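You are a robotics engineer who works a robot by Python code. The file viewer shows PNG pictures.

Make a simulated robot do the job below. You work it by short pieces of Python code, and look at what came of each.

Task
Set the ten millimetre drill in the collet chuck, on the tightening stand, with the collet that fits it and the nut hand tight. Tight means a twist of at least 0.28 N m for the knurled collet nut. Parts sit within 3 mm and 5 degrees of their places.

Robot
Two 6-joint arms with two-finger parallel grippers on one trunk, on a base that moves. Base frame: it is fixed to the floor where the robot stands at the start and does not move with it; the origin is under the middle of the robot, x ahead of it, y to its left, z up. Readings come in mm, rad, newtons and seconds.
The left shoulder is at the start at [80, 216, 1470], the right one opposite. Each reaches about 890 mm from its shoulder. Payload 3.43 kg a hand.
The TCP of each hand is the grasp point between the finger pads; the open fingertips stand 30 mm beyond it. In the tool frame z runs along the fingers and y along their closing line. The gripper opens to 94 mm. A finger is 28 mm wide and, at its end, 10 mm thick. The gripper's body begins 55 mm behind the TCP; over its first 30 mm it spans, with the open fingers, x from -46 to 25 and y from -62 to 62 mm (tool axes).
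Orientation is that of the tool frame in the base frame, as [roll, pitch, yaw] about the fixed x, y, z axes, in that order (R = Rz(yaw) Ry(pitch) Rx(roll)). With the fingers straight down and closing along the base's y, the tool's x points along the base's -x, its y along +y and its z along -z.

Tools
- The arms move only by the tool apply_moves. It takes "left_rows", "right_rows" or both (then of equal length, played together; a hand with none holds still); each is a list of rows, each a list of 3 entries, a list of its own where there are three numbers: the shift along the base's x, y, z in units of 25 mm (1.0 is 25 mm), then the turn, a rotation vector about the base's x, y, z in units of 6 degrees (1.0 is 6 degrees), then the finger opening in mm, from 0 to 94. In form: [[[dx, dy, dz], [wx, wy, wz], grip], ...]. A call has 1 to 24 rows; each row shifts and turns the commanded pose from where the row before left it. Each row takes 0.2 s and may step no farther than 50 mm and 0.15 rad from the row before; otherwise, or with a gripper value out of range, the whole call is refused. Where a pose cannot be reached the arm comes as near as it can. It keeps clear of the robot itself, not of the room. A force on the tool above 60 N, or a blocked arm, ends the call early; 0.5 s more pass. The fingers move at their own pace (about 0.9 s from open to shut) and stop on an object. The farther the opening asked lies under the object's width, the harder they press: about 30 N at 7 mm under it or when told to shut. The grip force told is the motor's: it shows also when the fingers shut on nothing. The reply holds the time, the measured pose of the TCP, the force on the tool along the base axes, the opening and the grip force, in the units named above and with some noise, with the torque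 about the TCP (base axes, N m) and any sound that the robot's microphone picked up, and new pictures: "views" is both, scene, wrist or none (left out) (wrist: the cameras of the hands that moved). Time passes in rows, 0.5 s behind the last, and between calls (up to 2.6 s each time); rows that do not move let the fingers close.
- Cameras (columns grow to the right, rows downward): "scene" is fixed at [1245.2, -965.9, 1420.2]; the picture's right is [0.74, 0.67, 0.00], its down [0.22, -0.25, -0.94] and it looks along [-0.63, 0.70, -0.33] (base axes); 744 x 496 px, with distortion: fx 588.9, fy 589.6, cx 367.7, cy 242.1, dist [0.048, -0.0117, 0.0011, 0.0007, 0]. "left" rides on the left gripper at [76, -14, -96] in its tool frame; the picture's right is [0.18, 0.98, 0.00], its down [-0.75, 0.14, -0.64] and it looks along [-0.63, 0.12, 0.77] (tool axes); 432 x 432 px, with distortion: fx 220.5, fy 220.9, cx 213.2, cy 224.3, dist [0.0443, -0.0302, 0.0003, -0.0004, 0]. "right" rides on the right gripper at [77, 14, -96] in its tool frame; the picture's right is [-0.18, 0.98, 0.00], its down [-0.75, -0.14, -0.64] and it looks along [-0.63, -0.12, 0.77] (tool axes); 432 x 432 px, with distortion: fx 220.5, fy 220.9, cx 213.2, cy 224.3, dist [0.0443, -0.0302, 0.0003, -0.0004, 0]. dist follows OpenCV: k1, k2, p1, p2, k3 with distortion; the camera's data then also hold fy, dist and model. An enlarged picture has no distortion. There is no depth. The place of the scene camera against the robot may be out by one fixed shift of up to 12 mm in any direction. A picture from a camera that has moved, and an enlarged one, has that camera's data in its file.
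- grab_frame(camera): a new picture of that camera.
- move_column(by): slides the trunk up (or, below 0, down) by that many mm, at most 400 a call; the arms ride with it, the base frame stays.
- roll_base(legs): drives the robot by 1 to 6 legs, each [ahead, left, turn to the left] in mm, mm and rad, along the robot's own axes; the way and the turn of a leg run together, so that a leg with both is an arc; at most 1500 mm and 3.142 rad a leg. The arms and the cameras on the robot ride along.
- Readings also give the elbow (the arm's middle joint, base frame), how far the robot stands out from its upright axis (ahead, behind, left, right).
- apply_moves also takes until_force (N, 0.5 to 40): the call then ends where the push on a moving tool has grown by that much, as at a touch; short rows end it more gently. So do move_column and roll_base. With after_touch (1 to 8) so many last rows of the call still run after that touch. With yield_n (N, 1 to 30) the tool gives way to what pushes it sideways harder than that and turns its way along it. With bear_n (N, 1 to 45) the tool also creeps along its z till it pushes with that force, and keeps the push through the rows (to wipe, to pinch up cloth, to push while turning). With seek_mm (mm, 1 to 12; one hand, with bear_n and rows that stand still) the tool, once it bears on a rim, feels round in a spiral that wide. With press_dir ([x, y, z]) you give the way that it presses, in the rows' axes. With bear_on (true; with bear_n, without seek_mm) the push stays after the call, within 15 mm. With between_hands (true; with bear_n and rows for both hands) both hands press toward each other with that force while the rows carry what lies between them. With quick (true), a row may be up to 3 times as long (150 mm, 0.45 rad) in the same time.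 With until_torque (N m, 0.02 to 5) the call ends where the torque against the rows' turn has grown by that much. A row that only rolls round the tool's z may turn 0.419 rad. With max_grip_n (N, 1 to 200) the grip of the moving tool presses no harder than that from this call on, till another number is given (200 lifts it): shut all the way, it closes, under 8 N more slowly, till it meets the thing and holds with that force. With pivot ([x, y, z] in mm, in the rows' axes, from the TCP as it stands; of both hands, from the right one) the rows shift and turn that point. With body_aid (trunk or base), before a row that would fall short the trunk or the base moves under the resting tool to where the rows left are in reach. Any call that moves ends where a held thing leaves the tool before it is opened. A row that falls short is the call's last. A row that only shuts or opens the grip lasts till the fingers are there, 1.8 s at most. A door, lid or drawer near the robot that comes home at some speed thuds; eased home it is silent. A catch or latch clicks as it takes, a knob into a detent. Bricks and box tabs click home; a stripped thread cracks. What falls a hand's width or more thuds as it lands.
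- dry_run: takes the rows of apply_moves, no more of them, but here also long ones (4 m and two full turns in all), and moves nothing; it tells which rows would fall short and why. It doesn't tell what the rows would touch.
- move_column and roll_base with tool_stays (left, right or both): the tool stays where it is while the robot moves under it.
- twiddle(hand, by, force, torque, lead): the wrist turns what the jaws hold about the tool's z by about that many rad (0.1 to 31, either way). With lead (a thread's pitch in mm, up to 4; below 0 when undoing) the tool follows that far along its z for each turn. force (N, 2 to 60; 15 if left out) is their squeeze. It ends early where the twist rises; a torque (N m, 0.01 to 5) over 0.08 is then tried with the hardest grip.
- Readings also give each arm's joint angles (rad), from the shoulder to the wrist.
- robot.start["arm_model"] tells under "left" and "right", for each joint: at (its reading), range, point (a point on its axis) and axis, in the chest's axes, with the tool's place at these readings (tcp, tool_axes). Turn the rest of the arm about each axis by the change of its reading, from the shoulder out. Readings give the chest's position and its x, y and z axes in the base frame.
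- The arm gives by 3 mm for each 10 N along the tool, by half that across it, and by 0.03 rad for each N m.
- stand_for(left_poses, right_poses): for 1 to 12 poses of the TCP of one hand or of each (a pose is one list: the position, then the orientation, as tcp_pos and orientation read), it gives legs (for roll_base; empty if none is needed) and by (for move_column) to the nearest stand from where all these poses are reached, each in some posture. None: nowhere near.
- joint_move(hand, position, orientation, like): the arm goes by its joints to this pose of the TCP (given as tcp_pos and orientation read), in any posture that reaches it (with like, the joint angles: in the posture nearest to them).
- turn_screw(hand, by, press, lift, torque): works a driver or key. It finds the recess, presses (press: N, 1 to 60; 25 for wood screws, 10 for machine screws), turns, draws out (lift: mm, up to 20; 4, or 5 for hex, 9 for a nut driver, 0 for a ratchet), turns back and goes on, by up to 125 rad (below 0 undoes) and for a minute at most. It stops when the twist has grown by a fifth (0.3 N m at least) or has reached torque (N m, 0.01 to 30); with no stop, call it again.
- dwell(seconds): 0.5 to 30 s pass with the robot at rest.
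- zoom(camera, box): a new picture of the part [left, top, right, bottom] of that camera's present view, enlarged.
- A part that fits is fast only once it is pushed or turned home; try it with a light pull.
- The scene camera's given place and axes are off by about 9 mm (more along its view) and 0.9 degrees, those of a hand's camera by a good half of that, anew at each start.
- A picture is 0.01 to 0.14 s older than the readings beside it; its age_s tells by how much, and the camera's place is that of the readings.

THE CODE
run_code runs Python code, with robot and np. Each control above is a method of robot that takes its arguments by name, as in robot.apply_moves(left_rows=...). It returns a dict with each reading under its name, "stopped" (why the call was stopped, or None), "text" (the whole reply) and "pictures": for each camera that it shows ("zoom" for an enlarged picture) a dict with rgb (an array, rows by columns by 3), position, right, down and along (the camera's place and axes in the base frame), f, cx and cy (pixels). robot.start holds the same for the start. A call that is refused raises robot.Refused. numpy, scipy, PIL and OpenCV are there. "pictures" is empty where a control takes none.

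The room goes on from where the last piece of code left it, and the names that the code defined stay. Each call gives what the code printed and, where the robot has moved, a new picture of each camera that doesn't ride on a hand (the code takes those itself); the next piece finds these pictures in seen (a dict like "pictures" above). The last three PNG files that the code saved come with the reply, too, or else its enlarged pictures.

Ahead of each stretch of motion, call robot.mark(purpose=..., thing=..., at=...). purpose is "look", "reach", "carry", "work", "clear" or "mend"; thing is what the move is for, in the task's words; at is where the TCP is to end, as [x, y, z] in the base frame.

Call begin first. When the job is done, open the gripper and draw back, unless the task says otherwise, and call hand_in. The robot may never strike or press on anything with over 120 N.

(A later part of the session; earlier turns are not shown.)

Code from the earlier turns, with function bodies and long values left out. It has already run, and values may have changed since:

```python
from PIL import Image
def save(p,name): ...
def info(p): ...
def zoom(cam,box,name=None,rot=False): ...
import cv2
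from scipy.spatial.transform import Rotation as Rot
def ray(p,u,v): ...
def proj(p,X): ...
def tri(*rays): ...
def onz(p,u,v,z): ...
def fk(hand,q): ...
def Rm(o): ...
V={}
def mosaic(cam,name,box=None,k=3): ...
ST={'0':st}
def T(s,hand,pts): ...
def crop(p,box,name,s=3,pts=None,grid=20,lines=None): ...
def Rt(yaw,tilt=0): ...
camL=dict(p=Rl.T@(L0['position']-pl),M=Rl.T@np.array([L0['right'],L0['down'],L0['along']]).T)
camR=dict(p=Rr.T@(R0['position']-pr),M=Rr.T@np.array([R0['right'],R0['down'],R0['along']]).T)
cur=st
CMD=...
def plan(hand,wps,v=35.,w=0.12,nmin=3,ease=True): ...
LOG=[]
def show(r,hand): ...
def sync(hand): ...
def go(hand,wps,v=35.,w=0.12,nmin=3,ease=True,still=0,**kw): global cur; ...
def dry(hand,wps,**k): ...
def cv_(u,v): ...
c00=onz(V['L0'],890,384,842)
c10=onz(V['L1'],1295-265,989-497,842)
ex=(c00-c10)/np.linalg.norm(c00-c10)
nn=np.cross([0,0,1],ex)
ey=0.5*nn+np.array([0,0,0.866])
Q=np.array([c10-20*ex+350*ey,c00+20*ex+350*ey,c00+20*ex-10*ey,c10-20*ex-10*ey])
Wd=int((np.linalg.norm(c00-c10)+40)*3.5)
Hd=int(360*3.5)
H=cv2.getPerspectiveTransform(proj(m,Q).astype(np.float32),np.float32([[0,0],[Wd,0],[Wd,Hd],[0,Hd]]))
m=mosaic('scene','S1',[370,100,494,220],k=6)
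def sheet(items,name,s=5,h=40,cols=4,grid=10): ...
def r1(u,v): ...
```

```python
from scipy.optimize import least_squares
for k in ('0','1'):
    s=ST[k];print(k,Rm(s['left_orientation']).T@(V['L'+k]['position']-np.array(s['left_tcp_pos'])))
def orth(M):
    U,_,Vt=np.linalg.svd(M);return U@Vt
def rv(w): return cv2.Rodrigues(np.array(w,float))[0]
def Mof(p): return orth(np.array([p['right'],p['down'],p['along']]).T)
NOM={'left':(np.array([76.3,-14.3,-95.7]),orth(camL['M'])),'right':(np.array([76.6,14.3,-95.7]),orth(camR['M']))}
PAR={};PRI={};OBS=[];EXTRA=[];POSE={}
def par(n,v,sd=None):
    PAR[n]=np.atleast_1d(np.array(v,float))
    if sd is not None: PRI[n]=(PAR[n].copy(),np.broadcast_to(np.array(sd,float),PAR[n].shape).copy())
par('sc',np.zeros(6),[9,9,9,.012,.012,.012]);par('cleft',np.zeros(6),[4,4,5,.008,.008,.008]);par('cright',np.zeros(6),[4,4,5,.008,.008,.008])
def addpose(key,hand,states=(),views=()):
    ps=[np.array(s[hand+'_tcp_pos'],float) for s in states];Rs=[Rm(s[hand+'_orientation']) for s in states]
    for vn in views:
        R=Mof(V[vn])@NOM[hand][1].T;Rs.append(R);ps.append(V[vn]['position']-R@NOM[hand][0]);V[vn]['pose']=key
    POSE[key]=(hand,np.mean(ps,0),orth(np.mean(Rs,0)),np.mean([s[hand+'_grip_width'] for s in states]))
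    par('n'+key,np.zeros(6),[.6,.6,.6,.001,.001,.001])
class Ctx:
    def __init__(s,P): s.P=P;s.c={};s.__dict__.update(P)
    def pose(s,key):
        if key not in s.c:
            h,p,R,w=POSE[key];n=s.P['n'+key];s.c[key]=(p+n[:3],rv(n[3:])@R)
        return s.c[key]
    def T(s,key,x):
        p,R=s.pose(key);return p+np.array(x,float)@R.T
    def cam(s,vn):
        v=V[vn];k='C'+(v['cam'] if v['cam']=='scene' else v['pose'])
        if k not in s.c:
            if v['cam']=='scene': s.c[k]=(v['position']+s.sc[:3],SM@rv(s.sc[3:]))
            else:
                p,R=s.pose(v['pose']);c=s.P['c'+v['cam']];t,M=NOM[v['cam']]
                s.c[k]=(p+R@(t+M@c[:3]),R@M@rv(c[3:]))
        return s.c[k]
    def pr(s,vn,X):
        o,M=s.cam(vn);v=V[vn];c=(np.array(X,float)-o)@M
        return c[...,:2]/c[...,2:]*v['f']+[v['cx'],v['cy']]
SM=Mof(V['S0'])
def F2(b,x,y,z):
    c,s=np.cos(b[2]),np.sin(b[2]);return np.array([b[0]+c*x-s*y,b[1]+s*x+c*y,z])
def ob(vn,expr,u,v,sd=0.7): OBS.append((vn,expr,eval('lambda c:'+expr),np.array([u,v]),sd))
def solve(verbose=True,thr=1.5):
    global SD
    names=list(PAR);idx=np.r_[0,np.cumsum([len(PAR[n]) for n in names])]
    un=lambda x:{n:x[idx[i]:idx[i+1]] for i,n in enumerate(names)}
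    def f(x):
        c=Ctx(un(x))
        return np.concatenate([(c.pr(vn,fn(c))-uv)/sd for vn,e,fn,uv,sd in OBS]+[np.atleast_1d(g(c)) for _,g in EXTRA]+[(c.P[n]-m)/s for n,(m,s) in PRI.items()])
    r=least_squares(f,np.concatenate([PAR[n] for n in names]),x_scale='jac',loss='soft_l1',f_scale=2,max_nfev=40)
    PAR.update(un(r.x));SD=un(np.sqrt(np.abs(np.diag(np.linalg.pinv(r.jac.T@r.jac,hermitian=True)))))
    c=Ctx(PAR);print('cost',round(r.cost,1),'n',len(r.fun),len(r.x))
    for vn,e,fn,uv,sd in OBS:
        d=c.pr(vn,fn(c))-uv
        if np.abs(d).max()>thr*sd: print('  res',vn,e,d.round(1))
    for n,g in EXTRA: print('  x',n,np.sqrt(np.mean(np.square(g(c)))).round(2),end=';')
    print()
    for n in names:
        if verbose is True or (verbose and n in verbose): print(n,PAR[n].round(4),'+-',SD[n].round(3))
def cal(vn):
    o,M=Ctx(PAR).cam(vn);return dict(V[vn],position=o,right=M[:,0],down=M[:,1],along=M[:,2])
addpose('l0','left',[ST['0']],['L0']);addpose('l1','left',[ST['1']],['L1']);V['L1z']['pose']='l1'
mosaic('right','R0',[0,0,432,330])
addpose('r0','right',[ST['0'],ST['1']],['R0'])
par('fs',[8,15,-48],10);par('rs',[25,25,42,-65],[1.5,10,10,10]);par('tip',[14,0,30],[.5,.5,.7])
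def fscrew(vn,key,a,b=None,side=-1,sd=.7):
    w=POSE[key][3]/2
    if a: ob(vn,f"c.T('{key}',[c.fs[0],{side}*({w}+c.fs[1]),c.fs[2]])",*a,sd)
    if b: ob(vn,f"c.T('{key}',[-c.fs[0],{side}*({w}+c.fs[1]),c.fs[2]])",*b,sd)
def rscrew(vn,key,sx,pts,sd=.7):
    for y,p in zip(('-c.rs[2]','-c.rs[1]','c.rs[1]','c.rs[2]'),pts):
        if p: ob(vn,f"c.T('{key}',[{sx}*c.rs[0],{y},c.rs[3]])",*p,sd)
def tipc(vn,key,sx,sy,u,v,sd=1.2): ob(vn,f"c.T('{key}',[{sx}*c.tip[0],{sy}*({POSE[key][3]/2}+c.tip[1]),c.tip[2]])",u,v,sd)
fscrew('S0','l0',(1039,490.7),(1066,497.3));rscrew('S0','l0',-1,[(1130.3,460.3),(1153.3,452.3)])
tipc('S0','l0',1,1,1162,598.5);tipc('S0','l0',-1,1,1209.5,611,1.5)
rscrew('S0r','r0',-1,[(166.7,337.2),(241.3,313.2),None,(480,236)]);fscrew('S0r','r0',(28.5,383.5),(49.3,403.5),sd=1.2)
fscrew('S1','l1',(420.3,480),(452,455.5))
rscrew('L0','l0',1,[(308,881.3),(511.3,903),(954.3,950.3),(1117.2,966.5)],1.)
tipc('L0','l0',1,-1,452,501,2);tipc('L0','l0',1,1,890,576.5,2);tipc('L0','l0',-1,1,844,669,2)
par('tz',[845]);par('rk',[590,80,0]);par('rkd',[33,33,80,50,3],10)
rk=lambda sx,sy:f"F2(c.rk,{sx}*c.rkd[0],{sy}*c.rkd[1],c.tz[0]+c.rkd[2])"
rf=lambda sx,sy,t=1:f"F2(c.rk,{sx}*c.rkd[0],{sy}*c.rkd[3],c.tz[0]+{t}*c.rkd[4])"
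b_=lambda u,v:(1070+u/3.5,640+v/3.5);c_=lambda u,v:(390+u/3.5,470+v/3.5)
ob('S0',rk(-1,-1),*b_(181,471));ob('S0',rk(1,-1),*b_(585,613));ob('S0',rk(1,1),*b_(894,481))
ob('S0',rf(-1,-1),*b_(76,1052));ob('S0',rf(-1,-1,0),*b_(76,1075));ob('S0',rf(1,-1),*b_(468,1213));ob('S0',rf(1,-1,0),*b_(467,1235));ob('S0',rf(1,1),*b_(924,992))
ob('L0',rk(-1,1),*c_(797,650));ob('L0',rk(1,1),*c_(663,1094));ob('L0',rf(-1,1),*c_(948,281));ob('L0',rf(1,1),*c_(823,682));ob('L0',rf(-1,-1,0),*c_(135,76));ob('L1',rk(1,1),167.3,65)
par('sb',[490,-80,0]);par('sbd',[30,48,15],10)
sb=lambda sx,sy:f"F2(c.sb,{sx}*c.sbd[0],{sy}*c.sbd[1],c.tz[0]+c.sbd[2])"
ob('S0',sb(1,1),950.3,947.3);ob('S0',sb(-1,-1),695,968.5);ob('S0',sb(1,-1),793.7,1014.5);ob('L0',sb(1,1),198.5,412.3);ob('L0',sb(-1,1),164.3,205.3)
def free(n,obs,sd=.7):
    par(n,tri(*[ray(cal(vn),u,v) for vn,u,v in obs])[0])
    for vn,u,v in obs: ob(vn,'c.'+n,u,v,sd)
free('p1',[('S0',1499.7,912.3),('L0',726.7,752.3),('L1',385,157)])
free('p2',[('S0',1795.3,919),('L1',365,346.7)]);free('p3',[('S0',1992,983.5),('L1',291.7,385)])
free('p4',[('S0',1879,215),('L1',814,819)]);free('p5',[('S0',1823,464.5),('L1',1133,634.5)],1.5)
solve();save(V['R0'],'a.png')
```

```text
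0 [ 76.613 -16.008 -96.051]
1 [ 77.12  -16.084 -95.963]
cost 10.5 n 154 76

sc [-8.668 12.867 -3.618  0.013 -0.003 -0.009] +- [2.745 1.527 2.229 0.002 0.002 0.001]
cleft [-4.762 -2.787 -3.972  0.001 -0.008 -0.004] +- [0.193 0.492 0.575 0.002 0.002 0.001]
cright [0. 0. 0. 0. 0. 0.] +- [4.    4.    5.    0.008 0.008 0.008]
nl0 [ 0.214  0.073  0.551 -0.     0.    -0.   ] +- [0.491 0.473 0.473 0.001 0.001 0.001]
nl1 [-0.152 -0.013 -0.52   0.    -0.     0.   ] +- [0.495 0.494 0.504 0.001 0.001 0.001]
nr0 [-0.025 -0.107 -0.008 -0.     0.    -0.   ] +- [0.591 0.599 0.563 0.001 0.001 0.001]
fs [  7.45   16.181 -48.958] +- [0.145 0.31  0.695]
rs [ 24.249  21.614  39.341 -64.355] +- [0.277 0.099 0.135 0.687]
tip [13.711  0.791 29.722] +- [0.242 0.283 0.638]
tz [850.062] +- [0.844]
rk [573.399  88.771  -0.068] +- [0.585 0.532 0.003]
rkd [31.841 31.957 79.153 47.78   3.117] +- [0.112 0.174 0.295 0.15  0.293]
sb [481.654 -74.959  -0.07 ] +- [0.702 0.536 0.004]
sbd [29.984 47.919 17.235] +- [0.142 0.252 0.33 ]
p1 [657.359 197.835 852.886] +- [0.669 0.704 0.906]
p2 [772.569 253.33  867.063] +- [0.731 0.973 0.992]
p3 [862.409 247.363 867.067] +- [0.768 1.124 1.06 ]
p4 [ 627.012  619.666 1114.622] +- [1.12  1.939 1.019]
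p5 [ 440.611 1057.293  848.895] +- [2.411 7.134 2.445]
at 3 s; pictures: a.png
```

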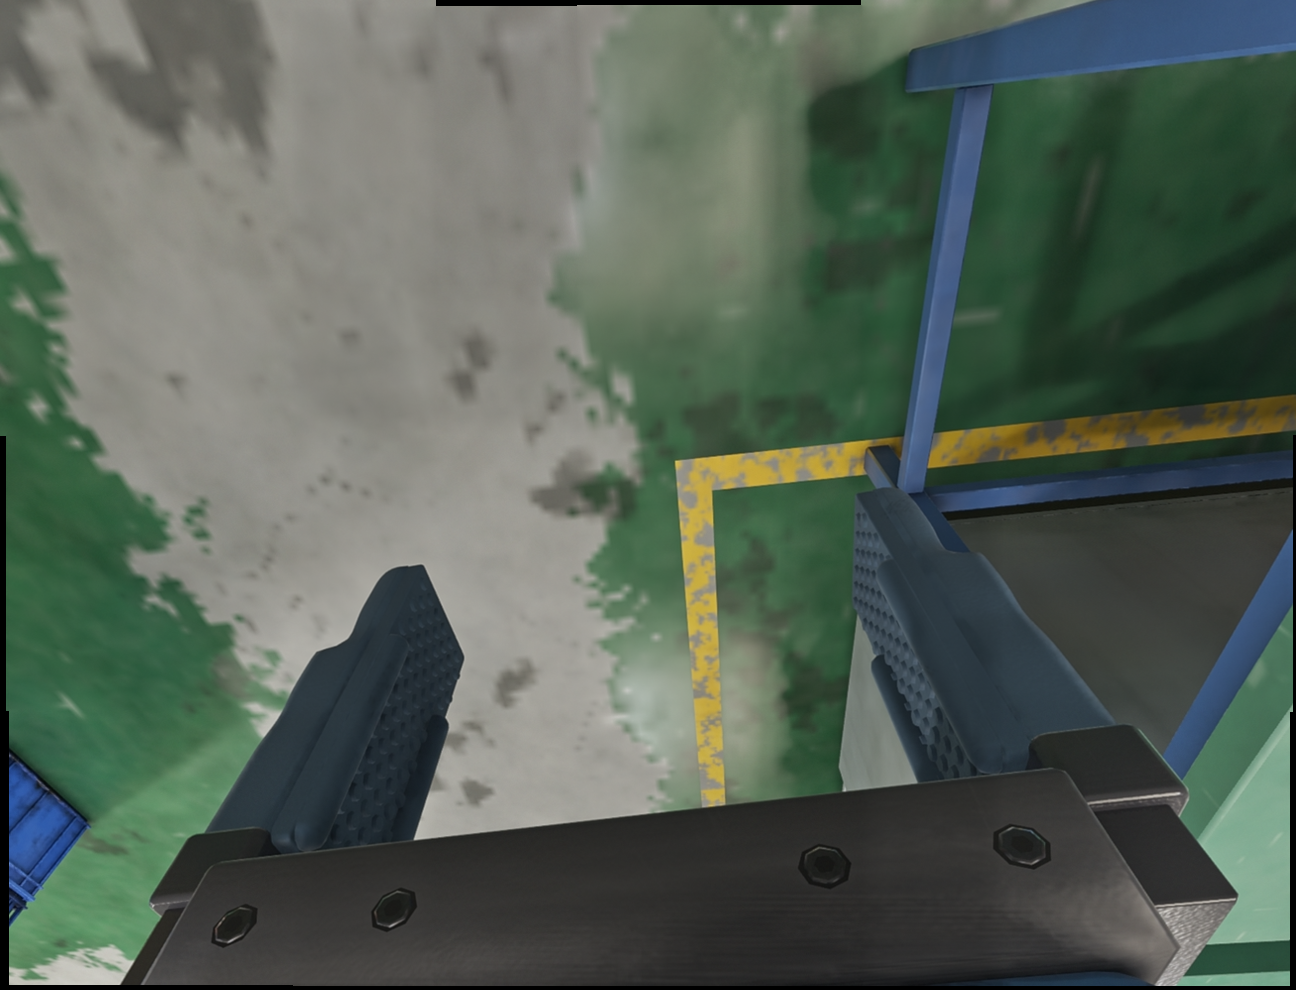

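```python
rscrew('R0','r0',1,[(234.5,925.5),(394,909.5),(824.5,866),(1022,846)],1.2)
tipc('R0','r0',1,-1,423,565,2);tipc('R0','r0',-1,-1,464,657,2);tipc('R0','r0',1,1,856,493,2)
solve(['sc','cleft','cright','tz','rk','sb','rs','tip'])
def circ(c,r,z,n=36):
    a=np.linspace(0,2*np.pi,n,endpoint=False);return np.c_[c[0]+r*np.cos(a),c[1]+r*np.sin(a),np.full(n,z)]
S=cal('S0');L=cal('L0')
print('chuck top',[onz(S,*b_(559,87),z) for z in (980,982,984)])
print('slot edge', onz(S,*b_(453,360),949),onz(S,*b_(585,378),949))
print('L slot', onz(L,*c_(120,945),949),onz(L,*c_(615,1018),949),onz(L,*c_(565,1022),949),onz(L,*c_(634,871),929.5),onz(L,*c_(593,748),929.5))
print('stand top',[onz(S,826,807,z) for z in (936,938,940,942)])
mosaic('scene','Sst',[355,262,417,303],k=12)
mosaic('scene','Sch',[430,246,492,287],k=12)
crop(V['Sst'],[100,100,500,380],'a.png',3);crop(V['Sch'],[180,30,560,450],'b.png',3)
crop(V['L1'],[0,0,230,140],'c.png',5);
```

```text
cost 11.8 n 168 76

sc [-8.829 12.789 -3.738  0.013 -0.003 -0.009] +- [2.724 1.519 2.209 0.002 0.002 0.001]
cleft [-4.758 -2.853 -3.892  0.001 -0.008 -0.004] +- [0.192 0.478 0.567 0.002 0.002 0.001]
cright [-0.914  0.199 -6.136  0.002  0.002 -0.004] +- [0.294 0.567 0.601 0.004 0.003 0.002]
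rs [ 24.256  21.601  39.339 -64.263] +- [0.271 0.09  0.134 0.674]
tip [13.643  0.831 29.775] +- [0.199 0.234 0.63 ]
tz [849.999] +- [0.836]
rk [573.431  88.795  -0.068] +- [0.584 0.53  0.003]
sb [481.684 -74.931  -0.07 ] +- [0.701 0.534 0.004]
chuck top [array([570.644,  92.596, 980.   ]), array([573.694,  87.805, 982.   ]), array([576.745,  83.013, 984.   ])]
slot edge [570.718  71.977 949.   ] [586.283  78.142 949.   ]
L slot [573.458  66.006 949.   ] [574.45  111.415 949.   ] [575.906 106.873 949.   ] [574.17  111.424 929.5  ] [558.745 105.665 929.5  ]
stand top [array([479.016, -72.159, 936.   ]), array([482.168, -75.826, 938.   ]), array([485.321, -79.493, 940.   ]), array([488.474, -83.16 , 942.   ])]
at 3 s; pictures: a.png, b.png, c.png
```

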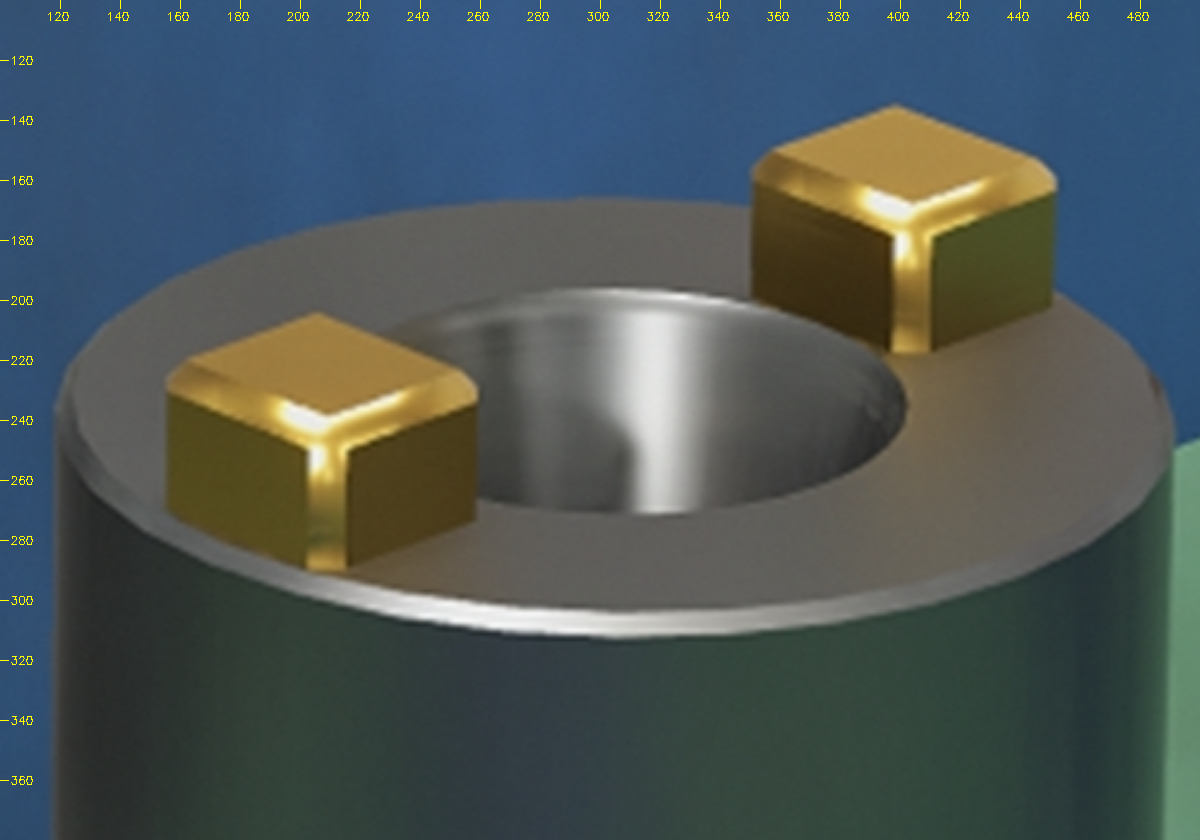

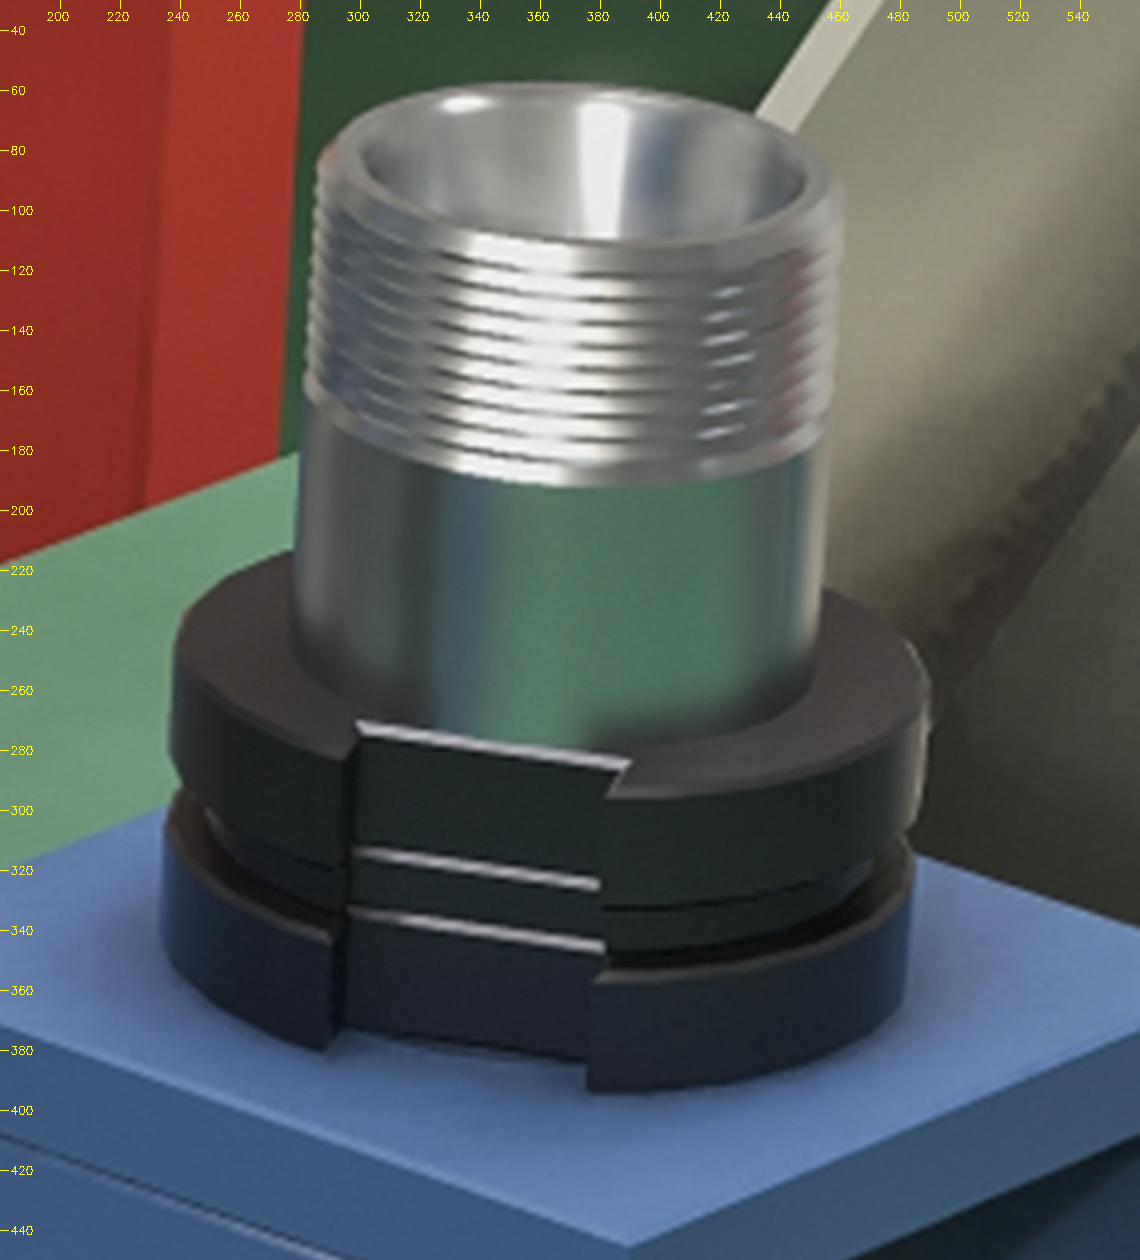

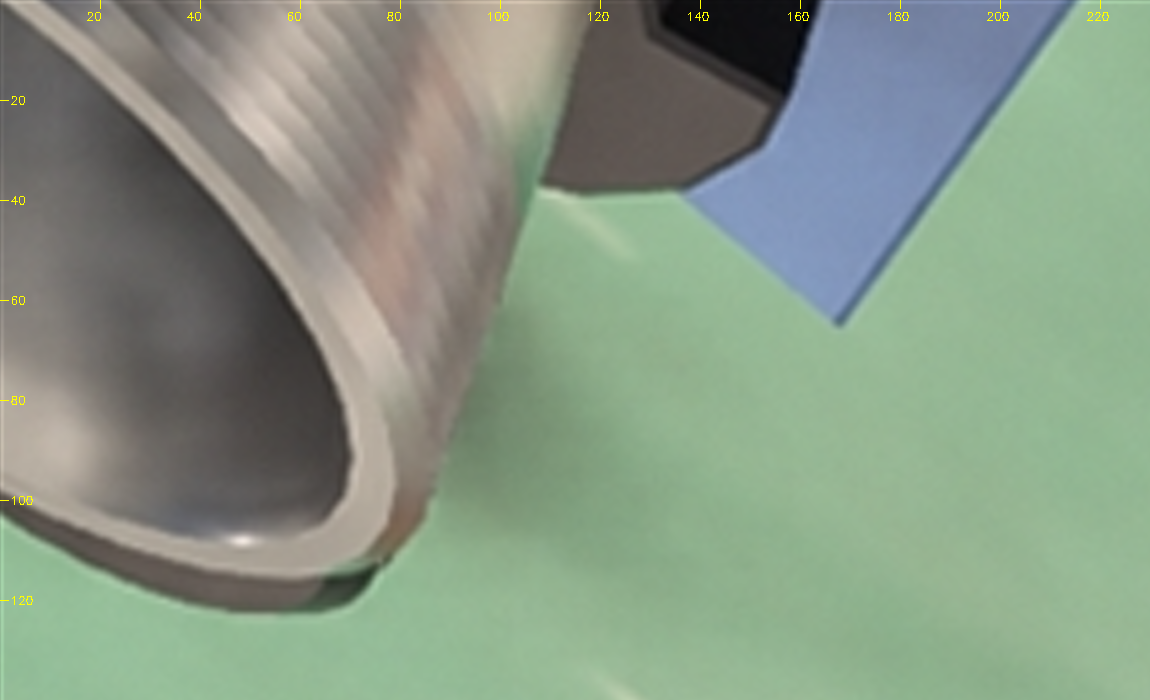

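```python
C=cal('Sch');q=lambda u,v:(180+u/3,30+v/3)
def ang(a,b): return np.degrees(np.arctan2(b[1]-a[1],b[0]-a[0]))
for (a,b,z) in [((358,727),(627,766),948.7),((354,852),(597,885),941),((350,913),(603,948),937),((325,1052),(587,1091),929.2)]:
    A_,B_=onz(C,*q(*a),z),onz(C,*q(*b),z);print(A_,B_,ang(A_,B_),np.linalg.norm(A_-B_))
A2,B2=onz(L,*c_(593,748),929.2),onz(L,*c_(634,871),929.2)
print(ang(A2,B2),ang((A_+B_)/2,(A2+B2)/2)-90,(A_+B_+A2+B2)/4)
print('diag',ang(onz(L,*c_(120,945),949),onz(L,*c_(615,1018),949))-90+np.degrees(np.arcsin(8.2/23)))
def fitc(P):
    P=np.array(P);A=np.c_[2*P[:,0],2*P[:,1],np.ones(len(P))];x=np.linalg.lstsq(A,(P[:,:2]**2).sum(1),rcond=None)[0]
    r=np.sqrt(x[2]+x[0]**2+x[1]**2);return x[:2].round(2),round(r,2),round(np.std(np.linalg.norm(P[:,:2]-x[:2],axis=1)),2)
L1=cal('L1')
for z in (980,981,982):
    print(z,fitc([onz(L1,u/5,v/5,z) for u,v in [(20,31),(150,135),(260,255),(325,360),(353,455),(325,523),(240,548),(120,530),(10,488)]]),fitc([onz(C,*q(u,v),z) for u,v in [(359,156),(460,101),(590,95),(720,115),(806,178),(720,233),(590,238),(460,215)]]))
K=cal('Sst');k_=lambda u,v:(100+u/3,100+v/3)
for z in (937,938):
    print('stand',z,fitc([onz(K,*k_(u,v),z) for u,v in [(400,326),(500,297),(600,288),(720,295),(907,403),(850,470),(760,502),(640,514),(490,500)]]))
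A_,B_=onz(K,*k_(318,313),946.5),onz(K,*k_(896,104),946.5);print('keys',A_,B_,ang(A_,B_)-90)
print([onz(K,*k_(u,v),937.3) for u,v in [(167,512),(308,570),(347,570),(477,518),(752,299),(891,353),(929,353),(1053,304)]])
print('nut',[ (z,onz(S,1543,1005,z)) for z in (870,872,874,876)], 'front bottom',onz(S,1541,1077,850),np.linalg.norm(onz(S,1489,1035,860)-onz(S,1595,1043,860)))
print('rack foot',onz(S,383,1231,850),onz(S,527,1319,850),onz(S,861,1160,850))
print('pitch',(440-252)/3/8/C['f']*1300/0.94)
```

```text
[570.809  72.1   948.7  ] [586.445  77.884 948.7  ] 20.299093148891966 16.671727775360342
[571.647  71.186 941.   ] [585.539  76.8   941.   ] 22.003448896312623 14.984294853727588
[571.636  71.16  937.   ] [586.15   76.955 937.   ] 21.765141948149843 15.628211297189518
[572.733  67.614 929.2  ] [587.955  73.319 929.2  ] 20.54749735108095 16.25569853075313
20.471444511465286 19.664005558210235 [573.54   89.507 929.2  ]
diag 19.63550685542059
980 (array([576.28,  88.89]), np.float64(13.78), np.float64(0.22)) (array([571.66,  92.46]), np.float64(13.3), np.float64(0.28))
981 (array([574.88,  88.98]), np.float64(13.68), np.float64(0.21)) (array([573.19,  90.06]), np.float64(13.27), np.float64(0.28))
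982 (array([573.48,  89.06]), np.float64(13.58), np.float64(0.21)) (array([574.71,  87.67]), np.float64(13.23), np.float64(0.28))
stand 937 (array([481.17, -73.65]), np.float64(17.26), np.float64(0.21))
stand 938 (array([482.74, -75.49]), np.float64(17.22), np.float64(0.21))
keys [474.705 -93.175 946.5  ] [477.937 -44.79  946.5  ] -3.8223178869872214
[array([ 473.73 , -105.134,  937.3  ]), array([ 485.465, -105.947,  937.3  ]), array([ 487.108, -104.402,  937.3  ]), array([487.471, -93.439, 937.3  ]), array([477.193, -56.928, 937.3  ]), array([488.715, -57.69 , 937.3  ]), array([490.358, -56.143, 937.3  ]), array([490.793, -45.2  , 937.3  ])]
nut [(870, array([734.437,  91.365, 870.   ])), (872, array([736.274,  87.543, 872.   ])), (874, array([738.111,  83.72 , 874.   ])), (876, array([739.948,  79.897, 876.   ]))] front bottom [747.737  68.574 850.   ] 42.83489176228628
rack foot [ 492.675 -335.212  850.   ] [ 574.749 -339.924  850.   ] [ 587.697 -174.466  850.   ]
pitch 1.5329899435859704
at 3 s; pictures: none, as the robot has not moved
```

```python
o,d=ray(L,*c_(495,445));t=((np.array([573.7,89.1])-o[:2])@d[:2])/(d[:2]@d[:2]);print('stud',o+t*d)
CMD['left'][0]=np.array([465.2,199.9,1091.7]);CMD['right'][0]=np.array([461.3,-704.1,1000.5])
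CH=np.array([573.7,89.1]);SP=np.array([481.7,-74.6])
def P3(xy,z): return np.array([xy[0],xy[1],z],float)
dry('left',[(P3(CH+[-25,0],1045),Rt(24,6),60),(P3(CH,1025),Rt(20,0),56)])
def dryraw(hand,wps):
    p,R,g=CMD[hand];rows=[]
    for p2,R2 in wps:
        rows.append([((np.array(p2)-p)/25).tolist(),(Rot.from_matrix(R2@R.T).as_rotvec()/np.radians(6)).tolist(),50]);p,R=np.array(p2,float),R2
    print(robot.dry_run(**{hand+'_rows':rows})['text'])
dryraw('left',[(P3(CH,1025),Rt(20)),(P3(CH,983),Rt(20)),(P3(CH,1050),Rt(20)),(P3(CH,1065),Rt(20)),(P3(CH,1080),Rt(20)),(P3((CH+SP)/2,1080),Rt(8)),(P3(SP,1080),Rt(-4)),(P3(SP,993),Rt(-4))])
```

```text
stud [573.59   88.157 860.19 ]
9 every row is in reach
left hand would fall short: row 5, 6, 7 (row 5: joint 5 at its end (1 is at the shoulder); short by 12.0 mm and 0.0 rad; another posture of the arm reaches the last pose; with body_aid the robot looks for a place from which the rows are in reach)
at 3 s; pictures: scene
```

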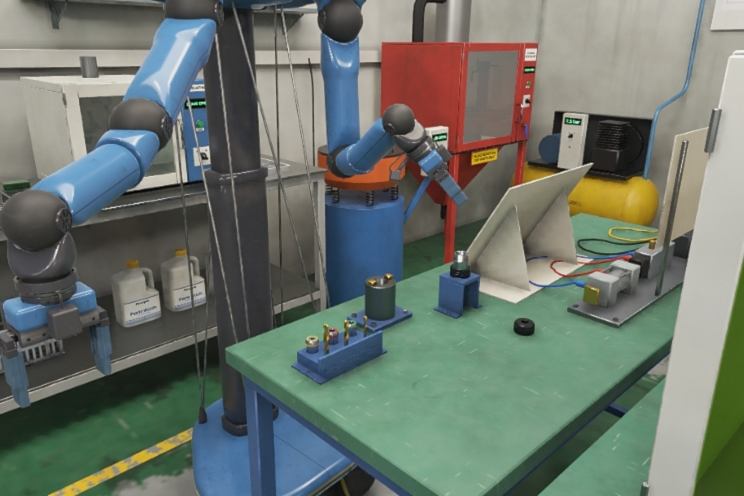

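```python
lim=np.array([fk('left',[0,q2,0,2.0-q2,0,-2.0,0])[0] for q2 in np.arange(0,1.2,0.01)])
def zmax(r): return np.interp(r,lim[:,0]-80,lim[:,2])
for r_ in (426,460,496,509,530,560): print(r_,zmax(r_)+1470,zmax(r_)+1509)
robot.mark(purpose='reach',thing='collet chuck',at=[573.7,89.1,983])
r=go('left',[(P3(CH+[-22,18],1048),Rt(24,7),62),(P3(CH,1022),Rt(20,0),56)])
ST['2']=r
m=mosaic('left','L2',[0,0,432,330]);save(m,'a.png')
m=mosaic('scene','S2',[400,190,524,272],k=6);save(m,'b.png')
print(Rm(r['left_orientation']).T@(V['L2']['position']-np.array(r['left_tcp_pos'])))
```

```text
426 1020.5511734773702 1059.5511734773702
460 1034.6282885947176 1073.6282885947176
496 1054.2675414866167 1093.2675414866167
509 1062.7282615010333 1101.7282615010333
530 1078.1679071087983 1117.1679071087983
560 1104.7371543190898 1143.7371543190898
t 5.1 stop None | left [572.9, 88.6, 1022.4] yaw,ry,rx [19.86  0.3  -0.01] F [-0.3, -0.8, -0.3] M [0.04, 0.0, 0.03] grip 55.0 0.0 chest [0.8, -0.0, 1471.3]
   > left joints allow a turn about the tool's z of: [3.491, -2.269]
[ 76.015 -15.84  -97.947]
at 5 s; pictures: scene, a.png, b.png
```

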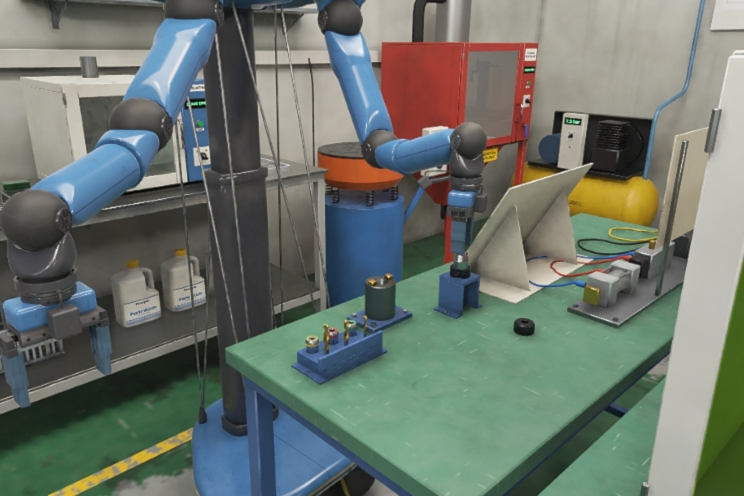

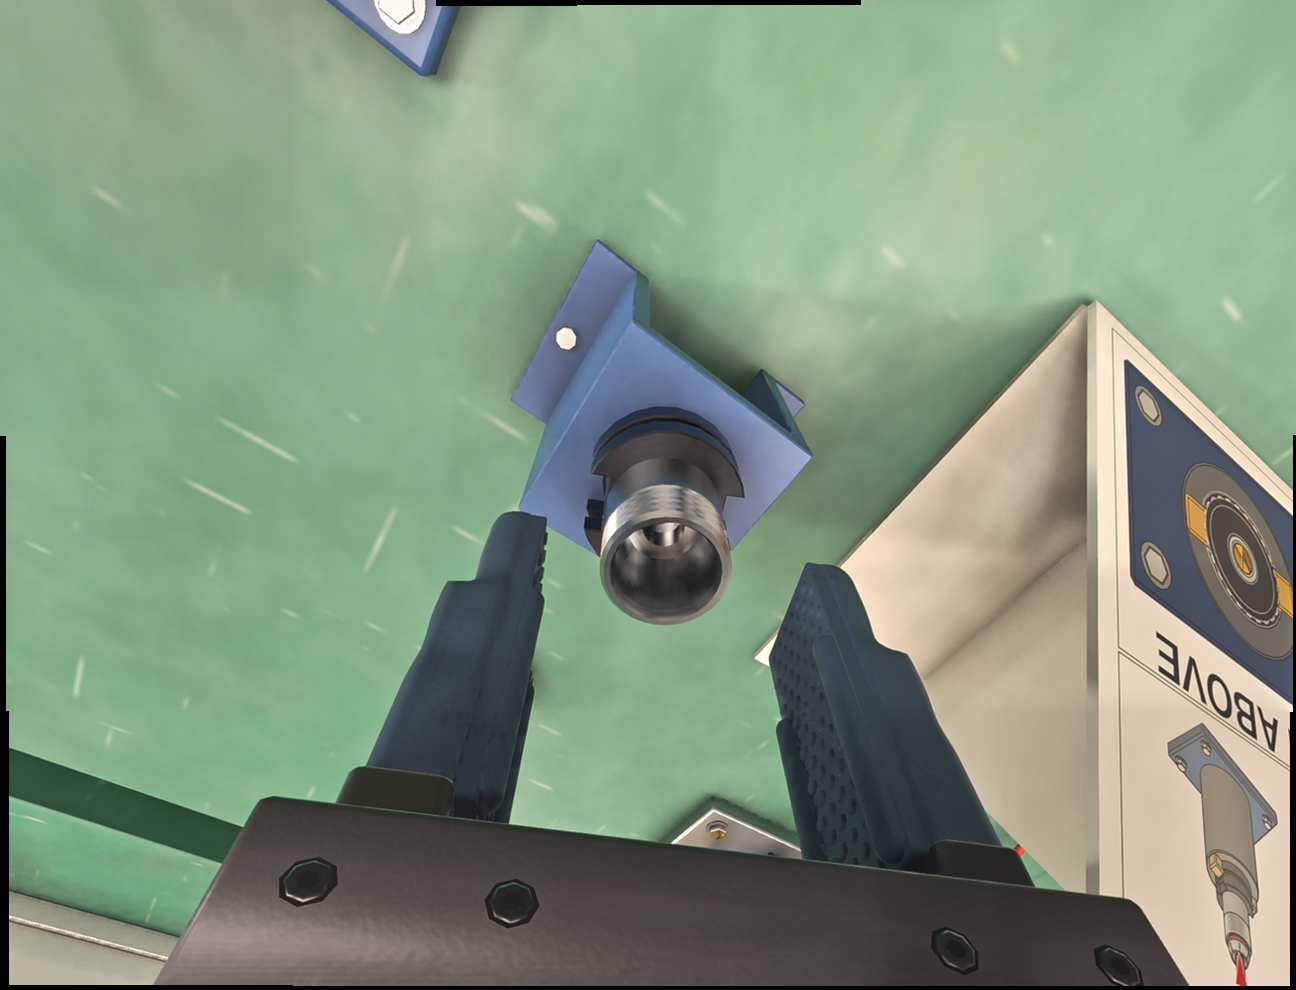

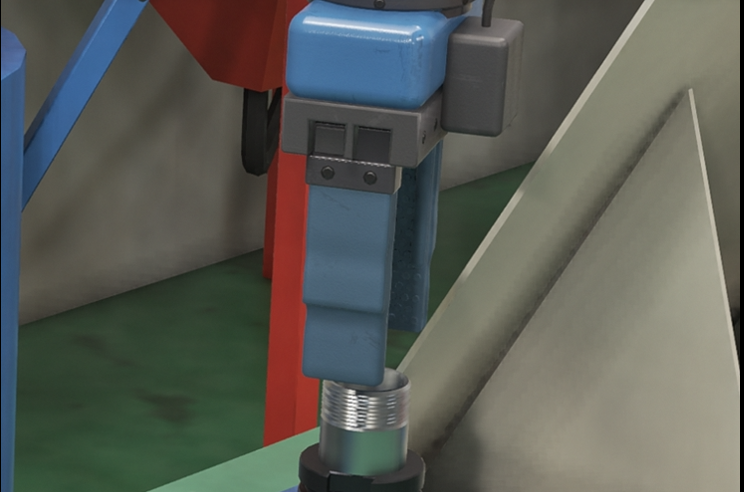

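```python
NOM['left']=(np.array([76.6,-16,-96.6]),NOM['left'][1])
addpose('l0','left',[ST['0']],['L0']);addpose('l1','left',[ST['1']],['L1']);addpose('l2','left',[ST['2']],['L2'])
addpose('r0','right',[ST['0'],ST['1'],ST['2']],['R0'])
print([ST[k]['right_tcp_pos'] for k in '012'])
ob('L2',rk(-1,-1),633,319,1);ob('L2',rk(-1,1),813,455,1);ob('L2',rf(1,-1),510.5,400,1);ob('L2',rf(-1,-1,0),598,239,1);ob('L2',rf(-1,1),805,404,1)
ob('L2','c.p1',754.5,656.5,1);ob('L2','c.p2',717,833,1.2)
fscrew('S2','l2',(327,173),(370,178))
tipc('L2','l2',1,1,807,562,2);tipc('L2','l2',-1,1,768.5,657,2);tipc('L2','l2',1,-1,547,517,2)
solve(['sc','cleft','cright','tz','rk','sb','rs','tip','nl0','nl1','nl2'])
c=Ctx(PAR);print(c.pose('l2'))
crop(V['L2'],[560,390,780,640],'a.png',4.5,pts=np.r_[c.pr('L2',circ(CH,13.5,981.5)),c.pr('L2',circ(CH,23,949))]);
```

```text
[[461.4, -703.9, 1000.7], [461.5, -704.0, 1000.4], [461.4, -703.9, 1000.5]]
cost 16.1 n 198 82

sc [-6.537 13.351 -1.892  0.012 -0.004 -0.01 ] +- [2.28  1.425 2.035 0.002 0.002 0.001]
cleft [-3.216 -2.999 -2.94   0.001 -0.007 -0.004] +- [0.175 0.446 0.545 0.001 0.002 0.001]
cright [-0.881  0.198 -6.287  0.003  0.002 -0.004] +- [0.293 0.522 0.575 0.003 0.003 0.002]
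nl0 [ 0.223  0.114  1.031 -0.     0.001  0.   ] +- [0.39  0.404 0.43  0.001 0.001 0.001]
nl1 [-0.092  0.031 -0.184 -0.    -0.     0.   ] +- [0.461 0.455 0.447 0.001 0.001 0.001]
rs [ 24.209  21.662  39.447 -64.254] +- [0.25  0.087 0.127 0.638]
tip [13.649  0.935 29.961] +- [0.17  0.193 0.6  ]
tz [849.727] +- [0.769]
rk [573.753  89.625  -0.067] +- [0.457 0.425 0.002]
sb [481.996 -74.418  -0.069] +- [0.573 0.472 0.004]
nl2 [-0.066 -0.116 -0.672  0.     0.    -0.   ] +- [0.399 0.38  0.452 0.001 0.001 0.001]
(array([ 573.05 ,   88.594, 1022.349]), array([[-0.941, -0.34 , -0.006],
       [-0.34 ,  0.941, -0.   ],
       [ 0.006,  0.002, -1.   ]]))
at 5 s; pictures: a.png
```

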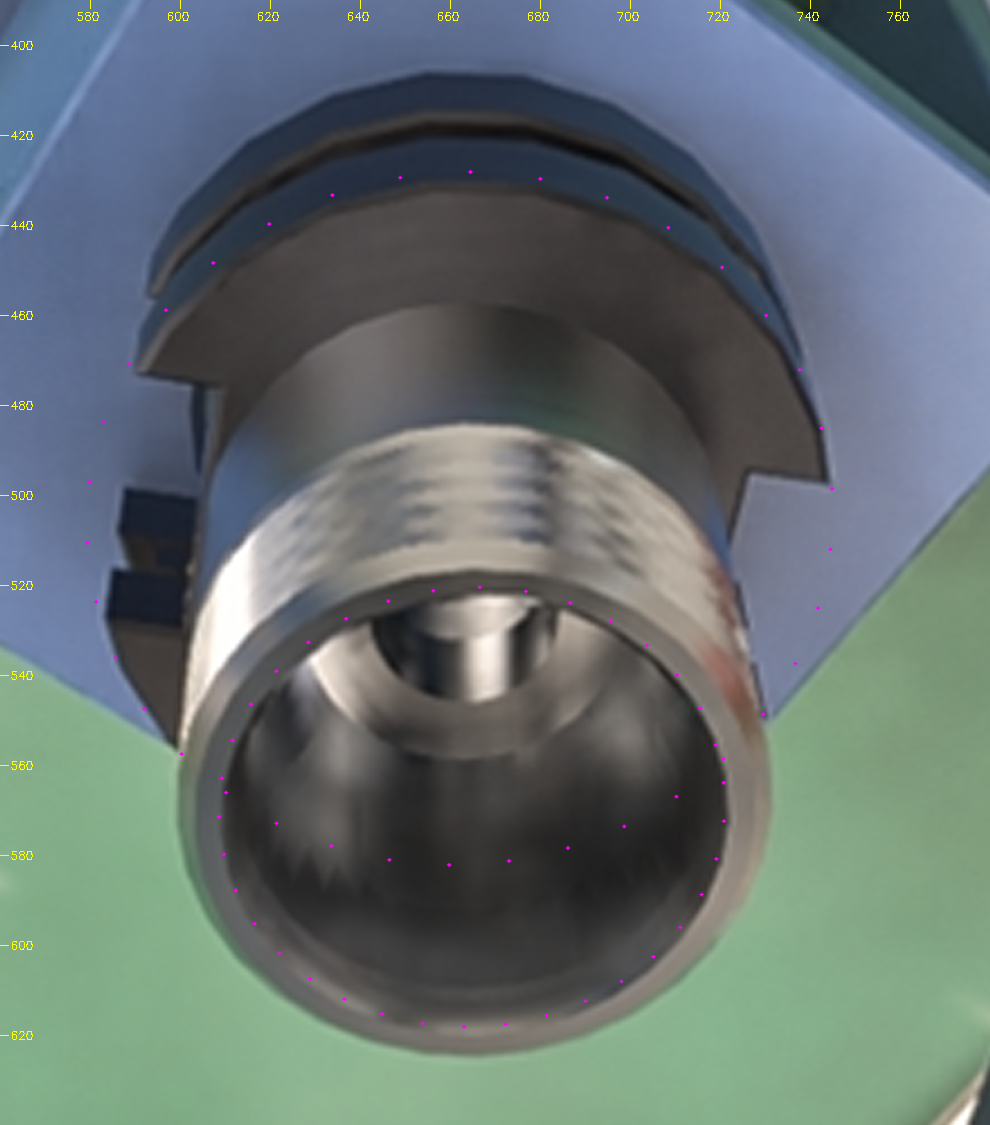

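```python
L2=cal('L2');print('slot',ang(onz(L2,590.3,472.3,949.5),onz(L2,744.2,497,949.5))-90)
r=go('left',[([574.5,90.0,983.5],Rt(20.2),46)],v=14)
r=go('left',[(CMD['left'][0],None,20)],nmin=1,still=1)
ST['3']=r
m=mosaic('left','L3',[130,130,310,310],k=5);save(m,'a.png')
m=mosaic('scene','S3',[400,210,524,292],k=6);save(m,'b.png')
```

```text
slot 21.004725631190766
t 6.6 stop None | left [574.7, 89.8, 984.7] yaw,ry,rx [20.14 -0.04  0.05] F [-0.4, 0.5, -0.2] M [-0.04, 0.0, 0.01] grip 47.2 0.2 chest [1.2, -0.3, 1471.3]
   > left joints allow a turn about the tool's z of: [3.491, -2.269]
t 8.0 stop None | left [574.9, 89.7, 984.4] yaw,ry,rx [20.14 -0.04  0.05] F [1.4, -2.0, 0.6] M [-0.05, -0.03, -0.03] grip 31.9 30.6 chest [1.2, -0.5, 1471.3]
   > left_mean force: [0.43, -0.39, 0.64]
   > right_mean force: [0.0, 0.19, 0.14]
   > left joints allow a turn about the tool's z of: [3.491, -2.269]
at 8 s; pictures: scene, a.png, b.png
```

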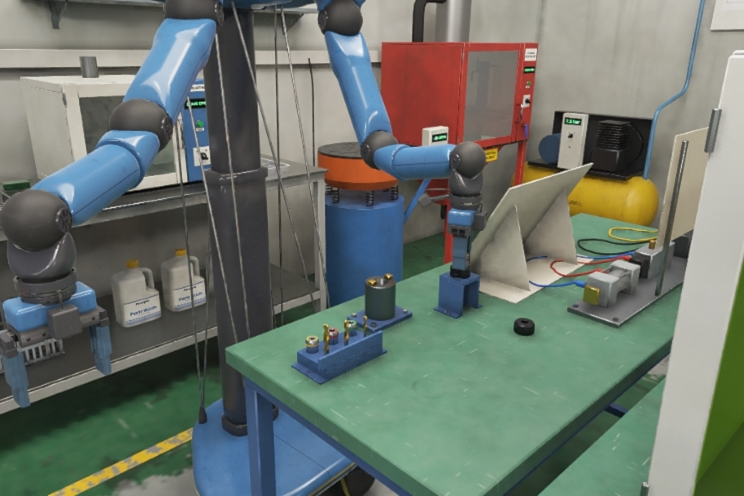

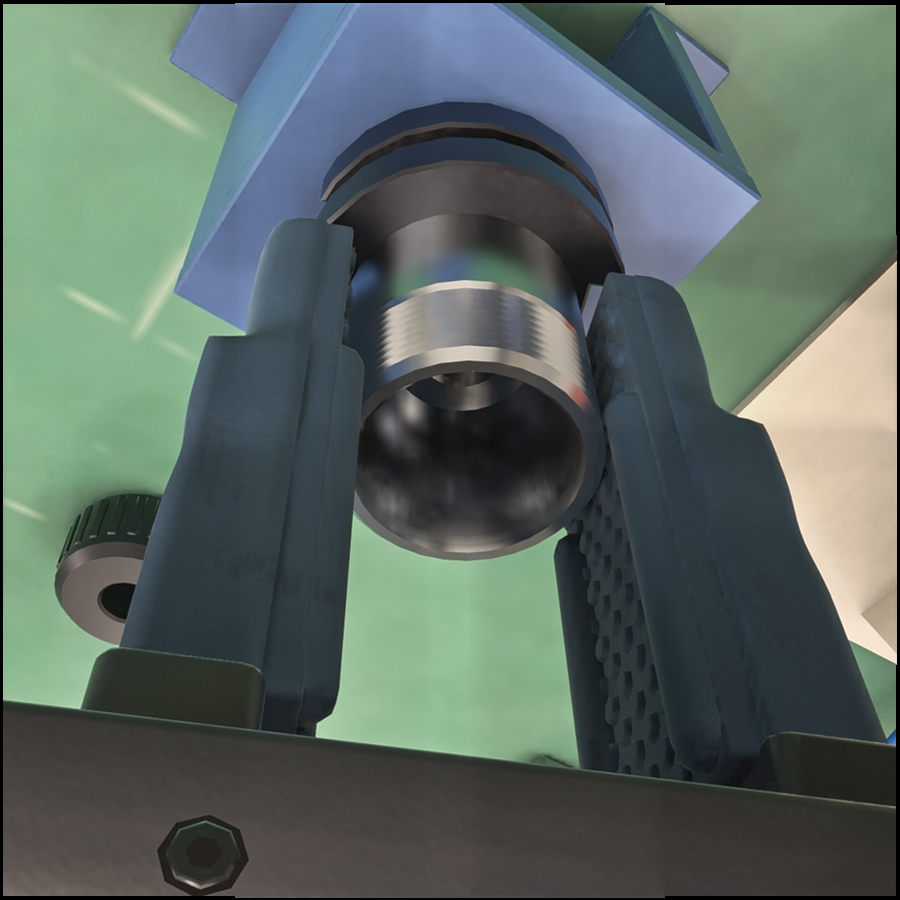

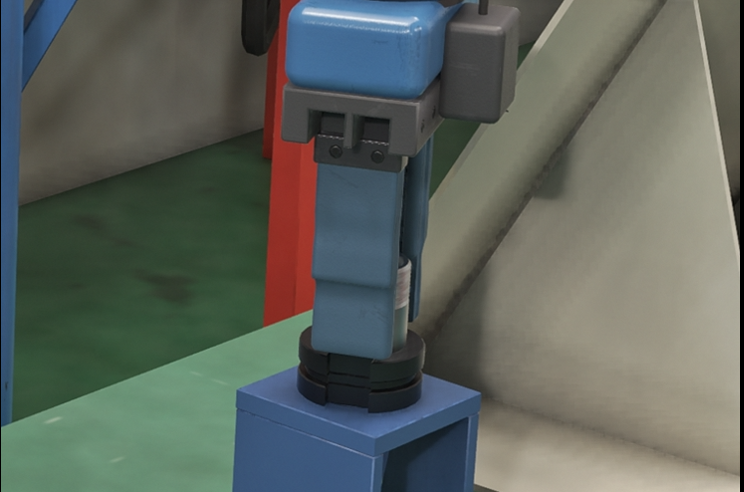

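```python
def column(by,**kw):
    global cur
    z0=cur['chest position'][2]
    r=robot.move_column(by=by,**kw);cur=r;LOG.append(r)
    dz=r['chest position'][2]-z0
    for h in CMD:
        if kw.get('tool_stays') not in (h,'both'): CMD[h][0]=CMD[h][0]+[0,0,dz]
    show(r,'left');print('dz',dz,r['right_tcp_pos'],r['trunk travel left (down, up)'])
    return r
SP=np.array([482.0,-74.3])
robot.mark(purpose='carry',thing='collet chuck to the tightening stand',at=[482,-74,994])
r=column(38)
if not r['stopped'] and abs(r['left_wrist_force'][2])<12:
    p=CMD['left'][0]
    r=go('left',[(P3(p,1068),Rt(20.2),20),(P3(p[:2]*0.8+SP*0.2,1086),Rt(16),20),(P3(SP+[0.3,0.2],1085),Rt(-4.2),20)],v=26)
    ST['4']=r
    m=mosaic('left','L4',[0,0,432,330]);save(m,'a.png')
    m=mosaic('scene','S4',[320,170,444,320],k=6);save(m,'b.png')
```

```text
t 9.1 stop None | left [574.9, 89.5, 1020.9] yaw,ry,rx [20.14  0.1   0.12] F [-0.2, 0.6, -5.6] M [0.0, 0.01, -0.02] grip 31.9 29.5 chest [1.2, 0.4, 1507.4]
dz 36.100000000000136 [463.1, -703.9, 1036.7] [-839.0, 1.0]
t 11.7 stop None | left [482.7, -75.2, 1084.4] yaw,ry,rx [-4.27 -0.23 -0.04] F [-0.8, 0.3, -4.3] M [0.01, -0.02, -0.02] grip 31.9 29.7 chest [0.7, -1.1, 1507.4]
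   > left joints allow a turn about the tool's z of: [3.491, -2.443]
at 12 s; pictures: scene, a.png, b.png
```

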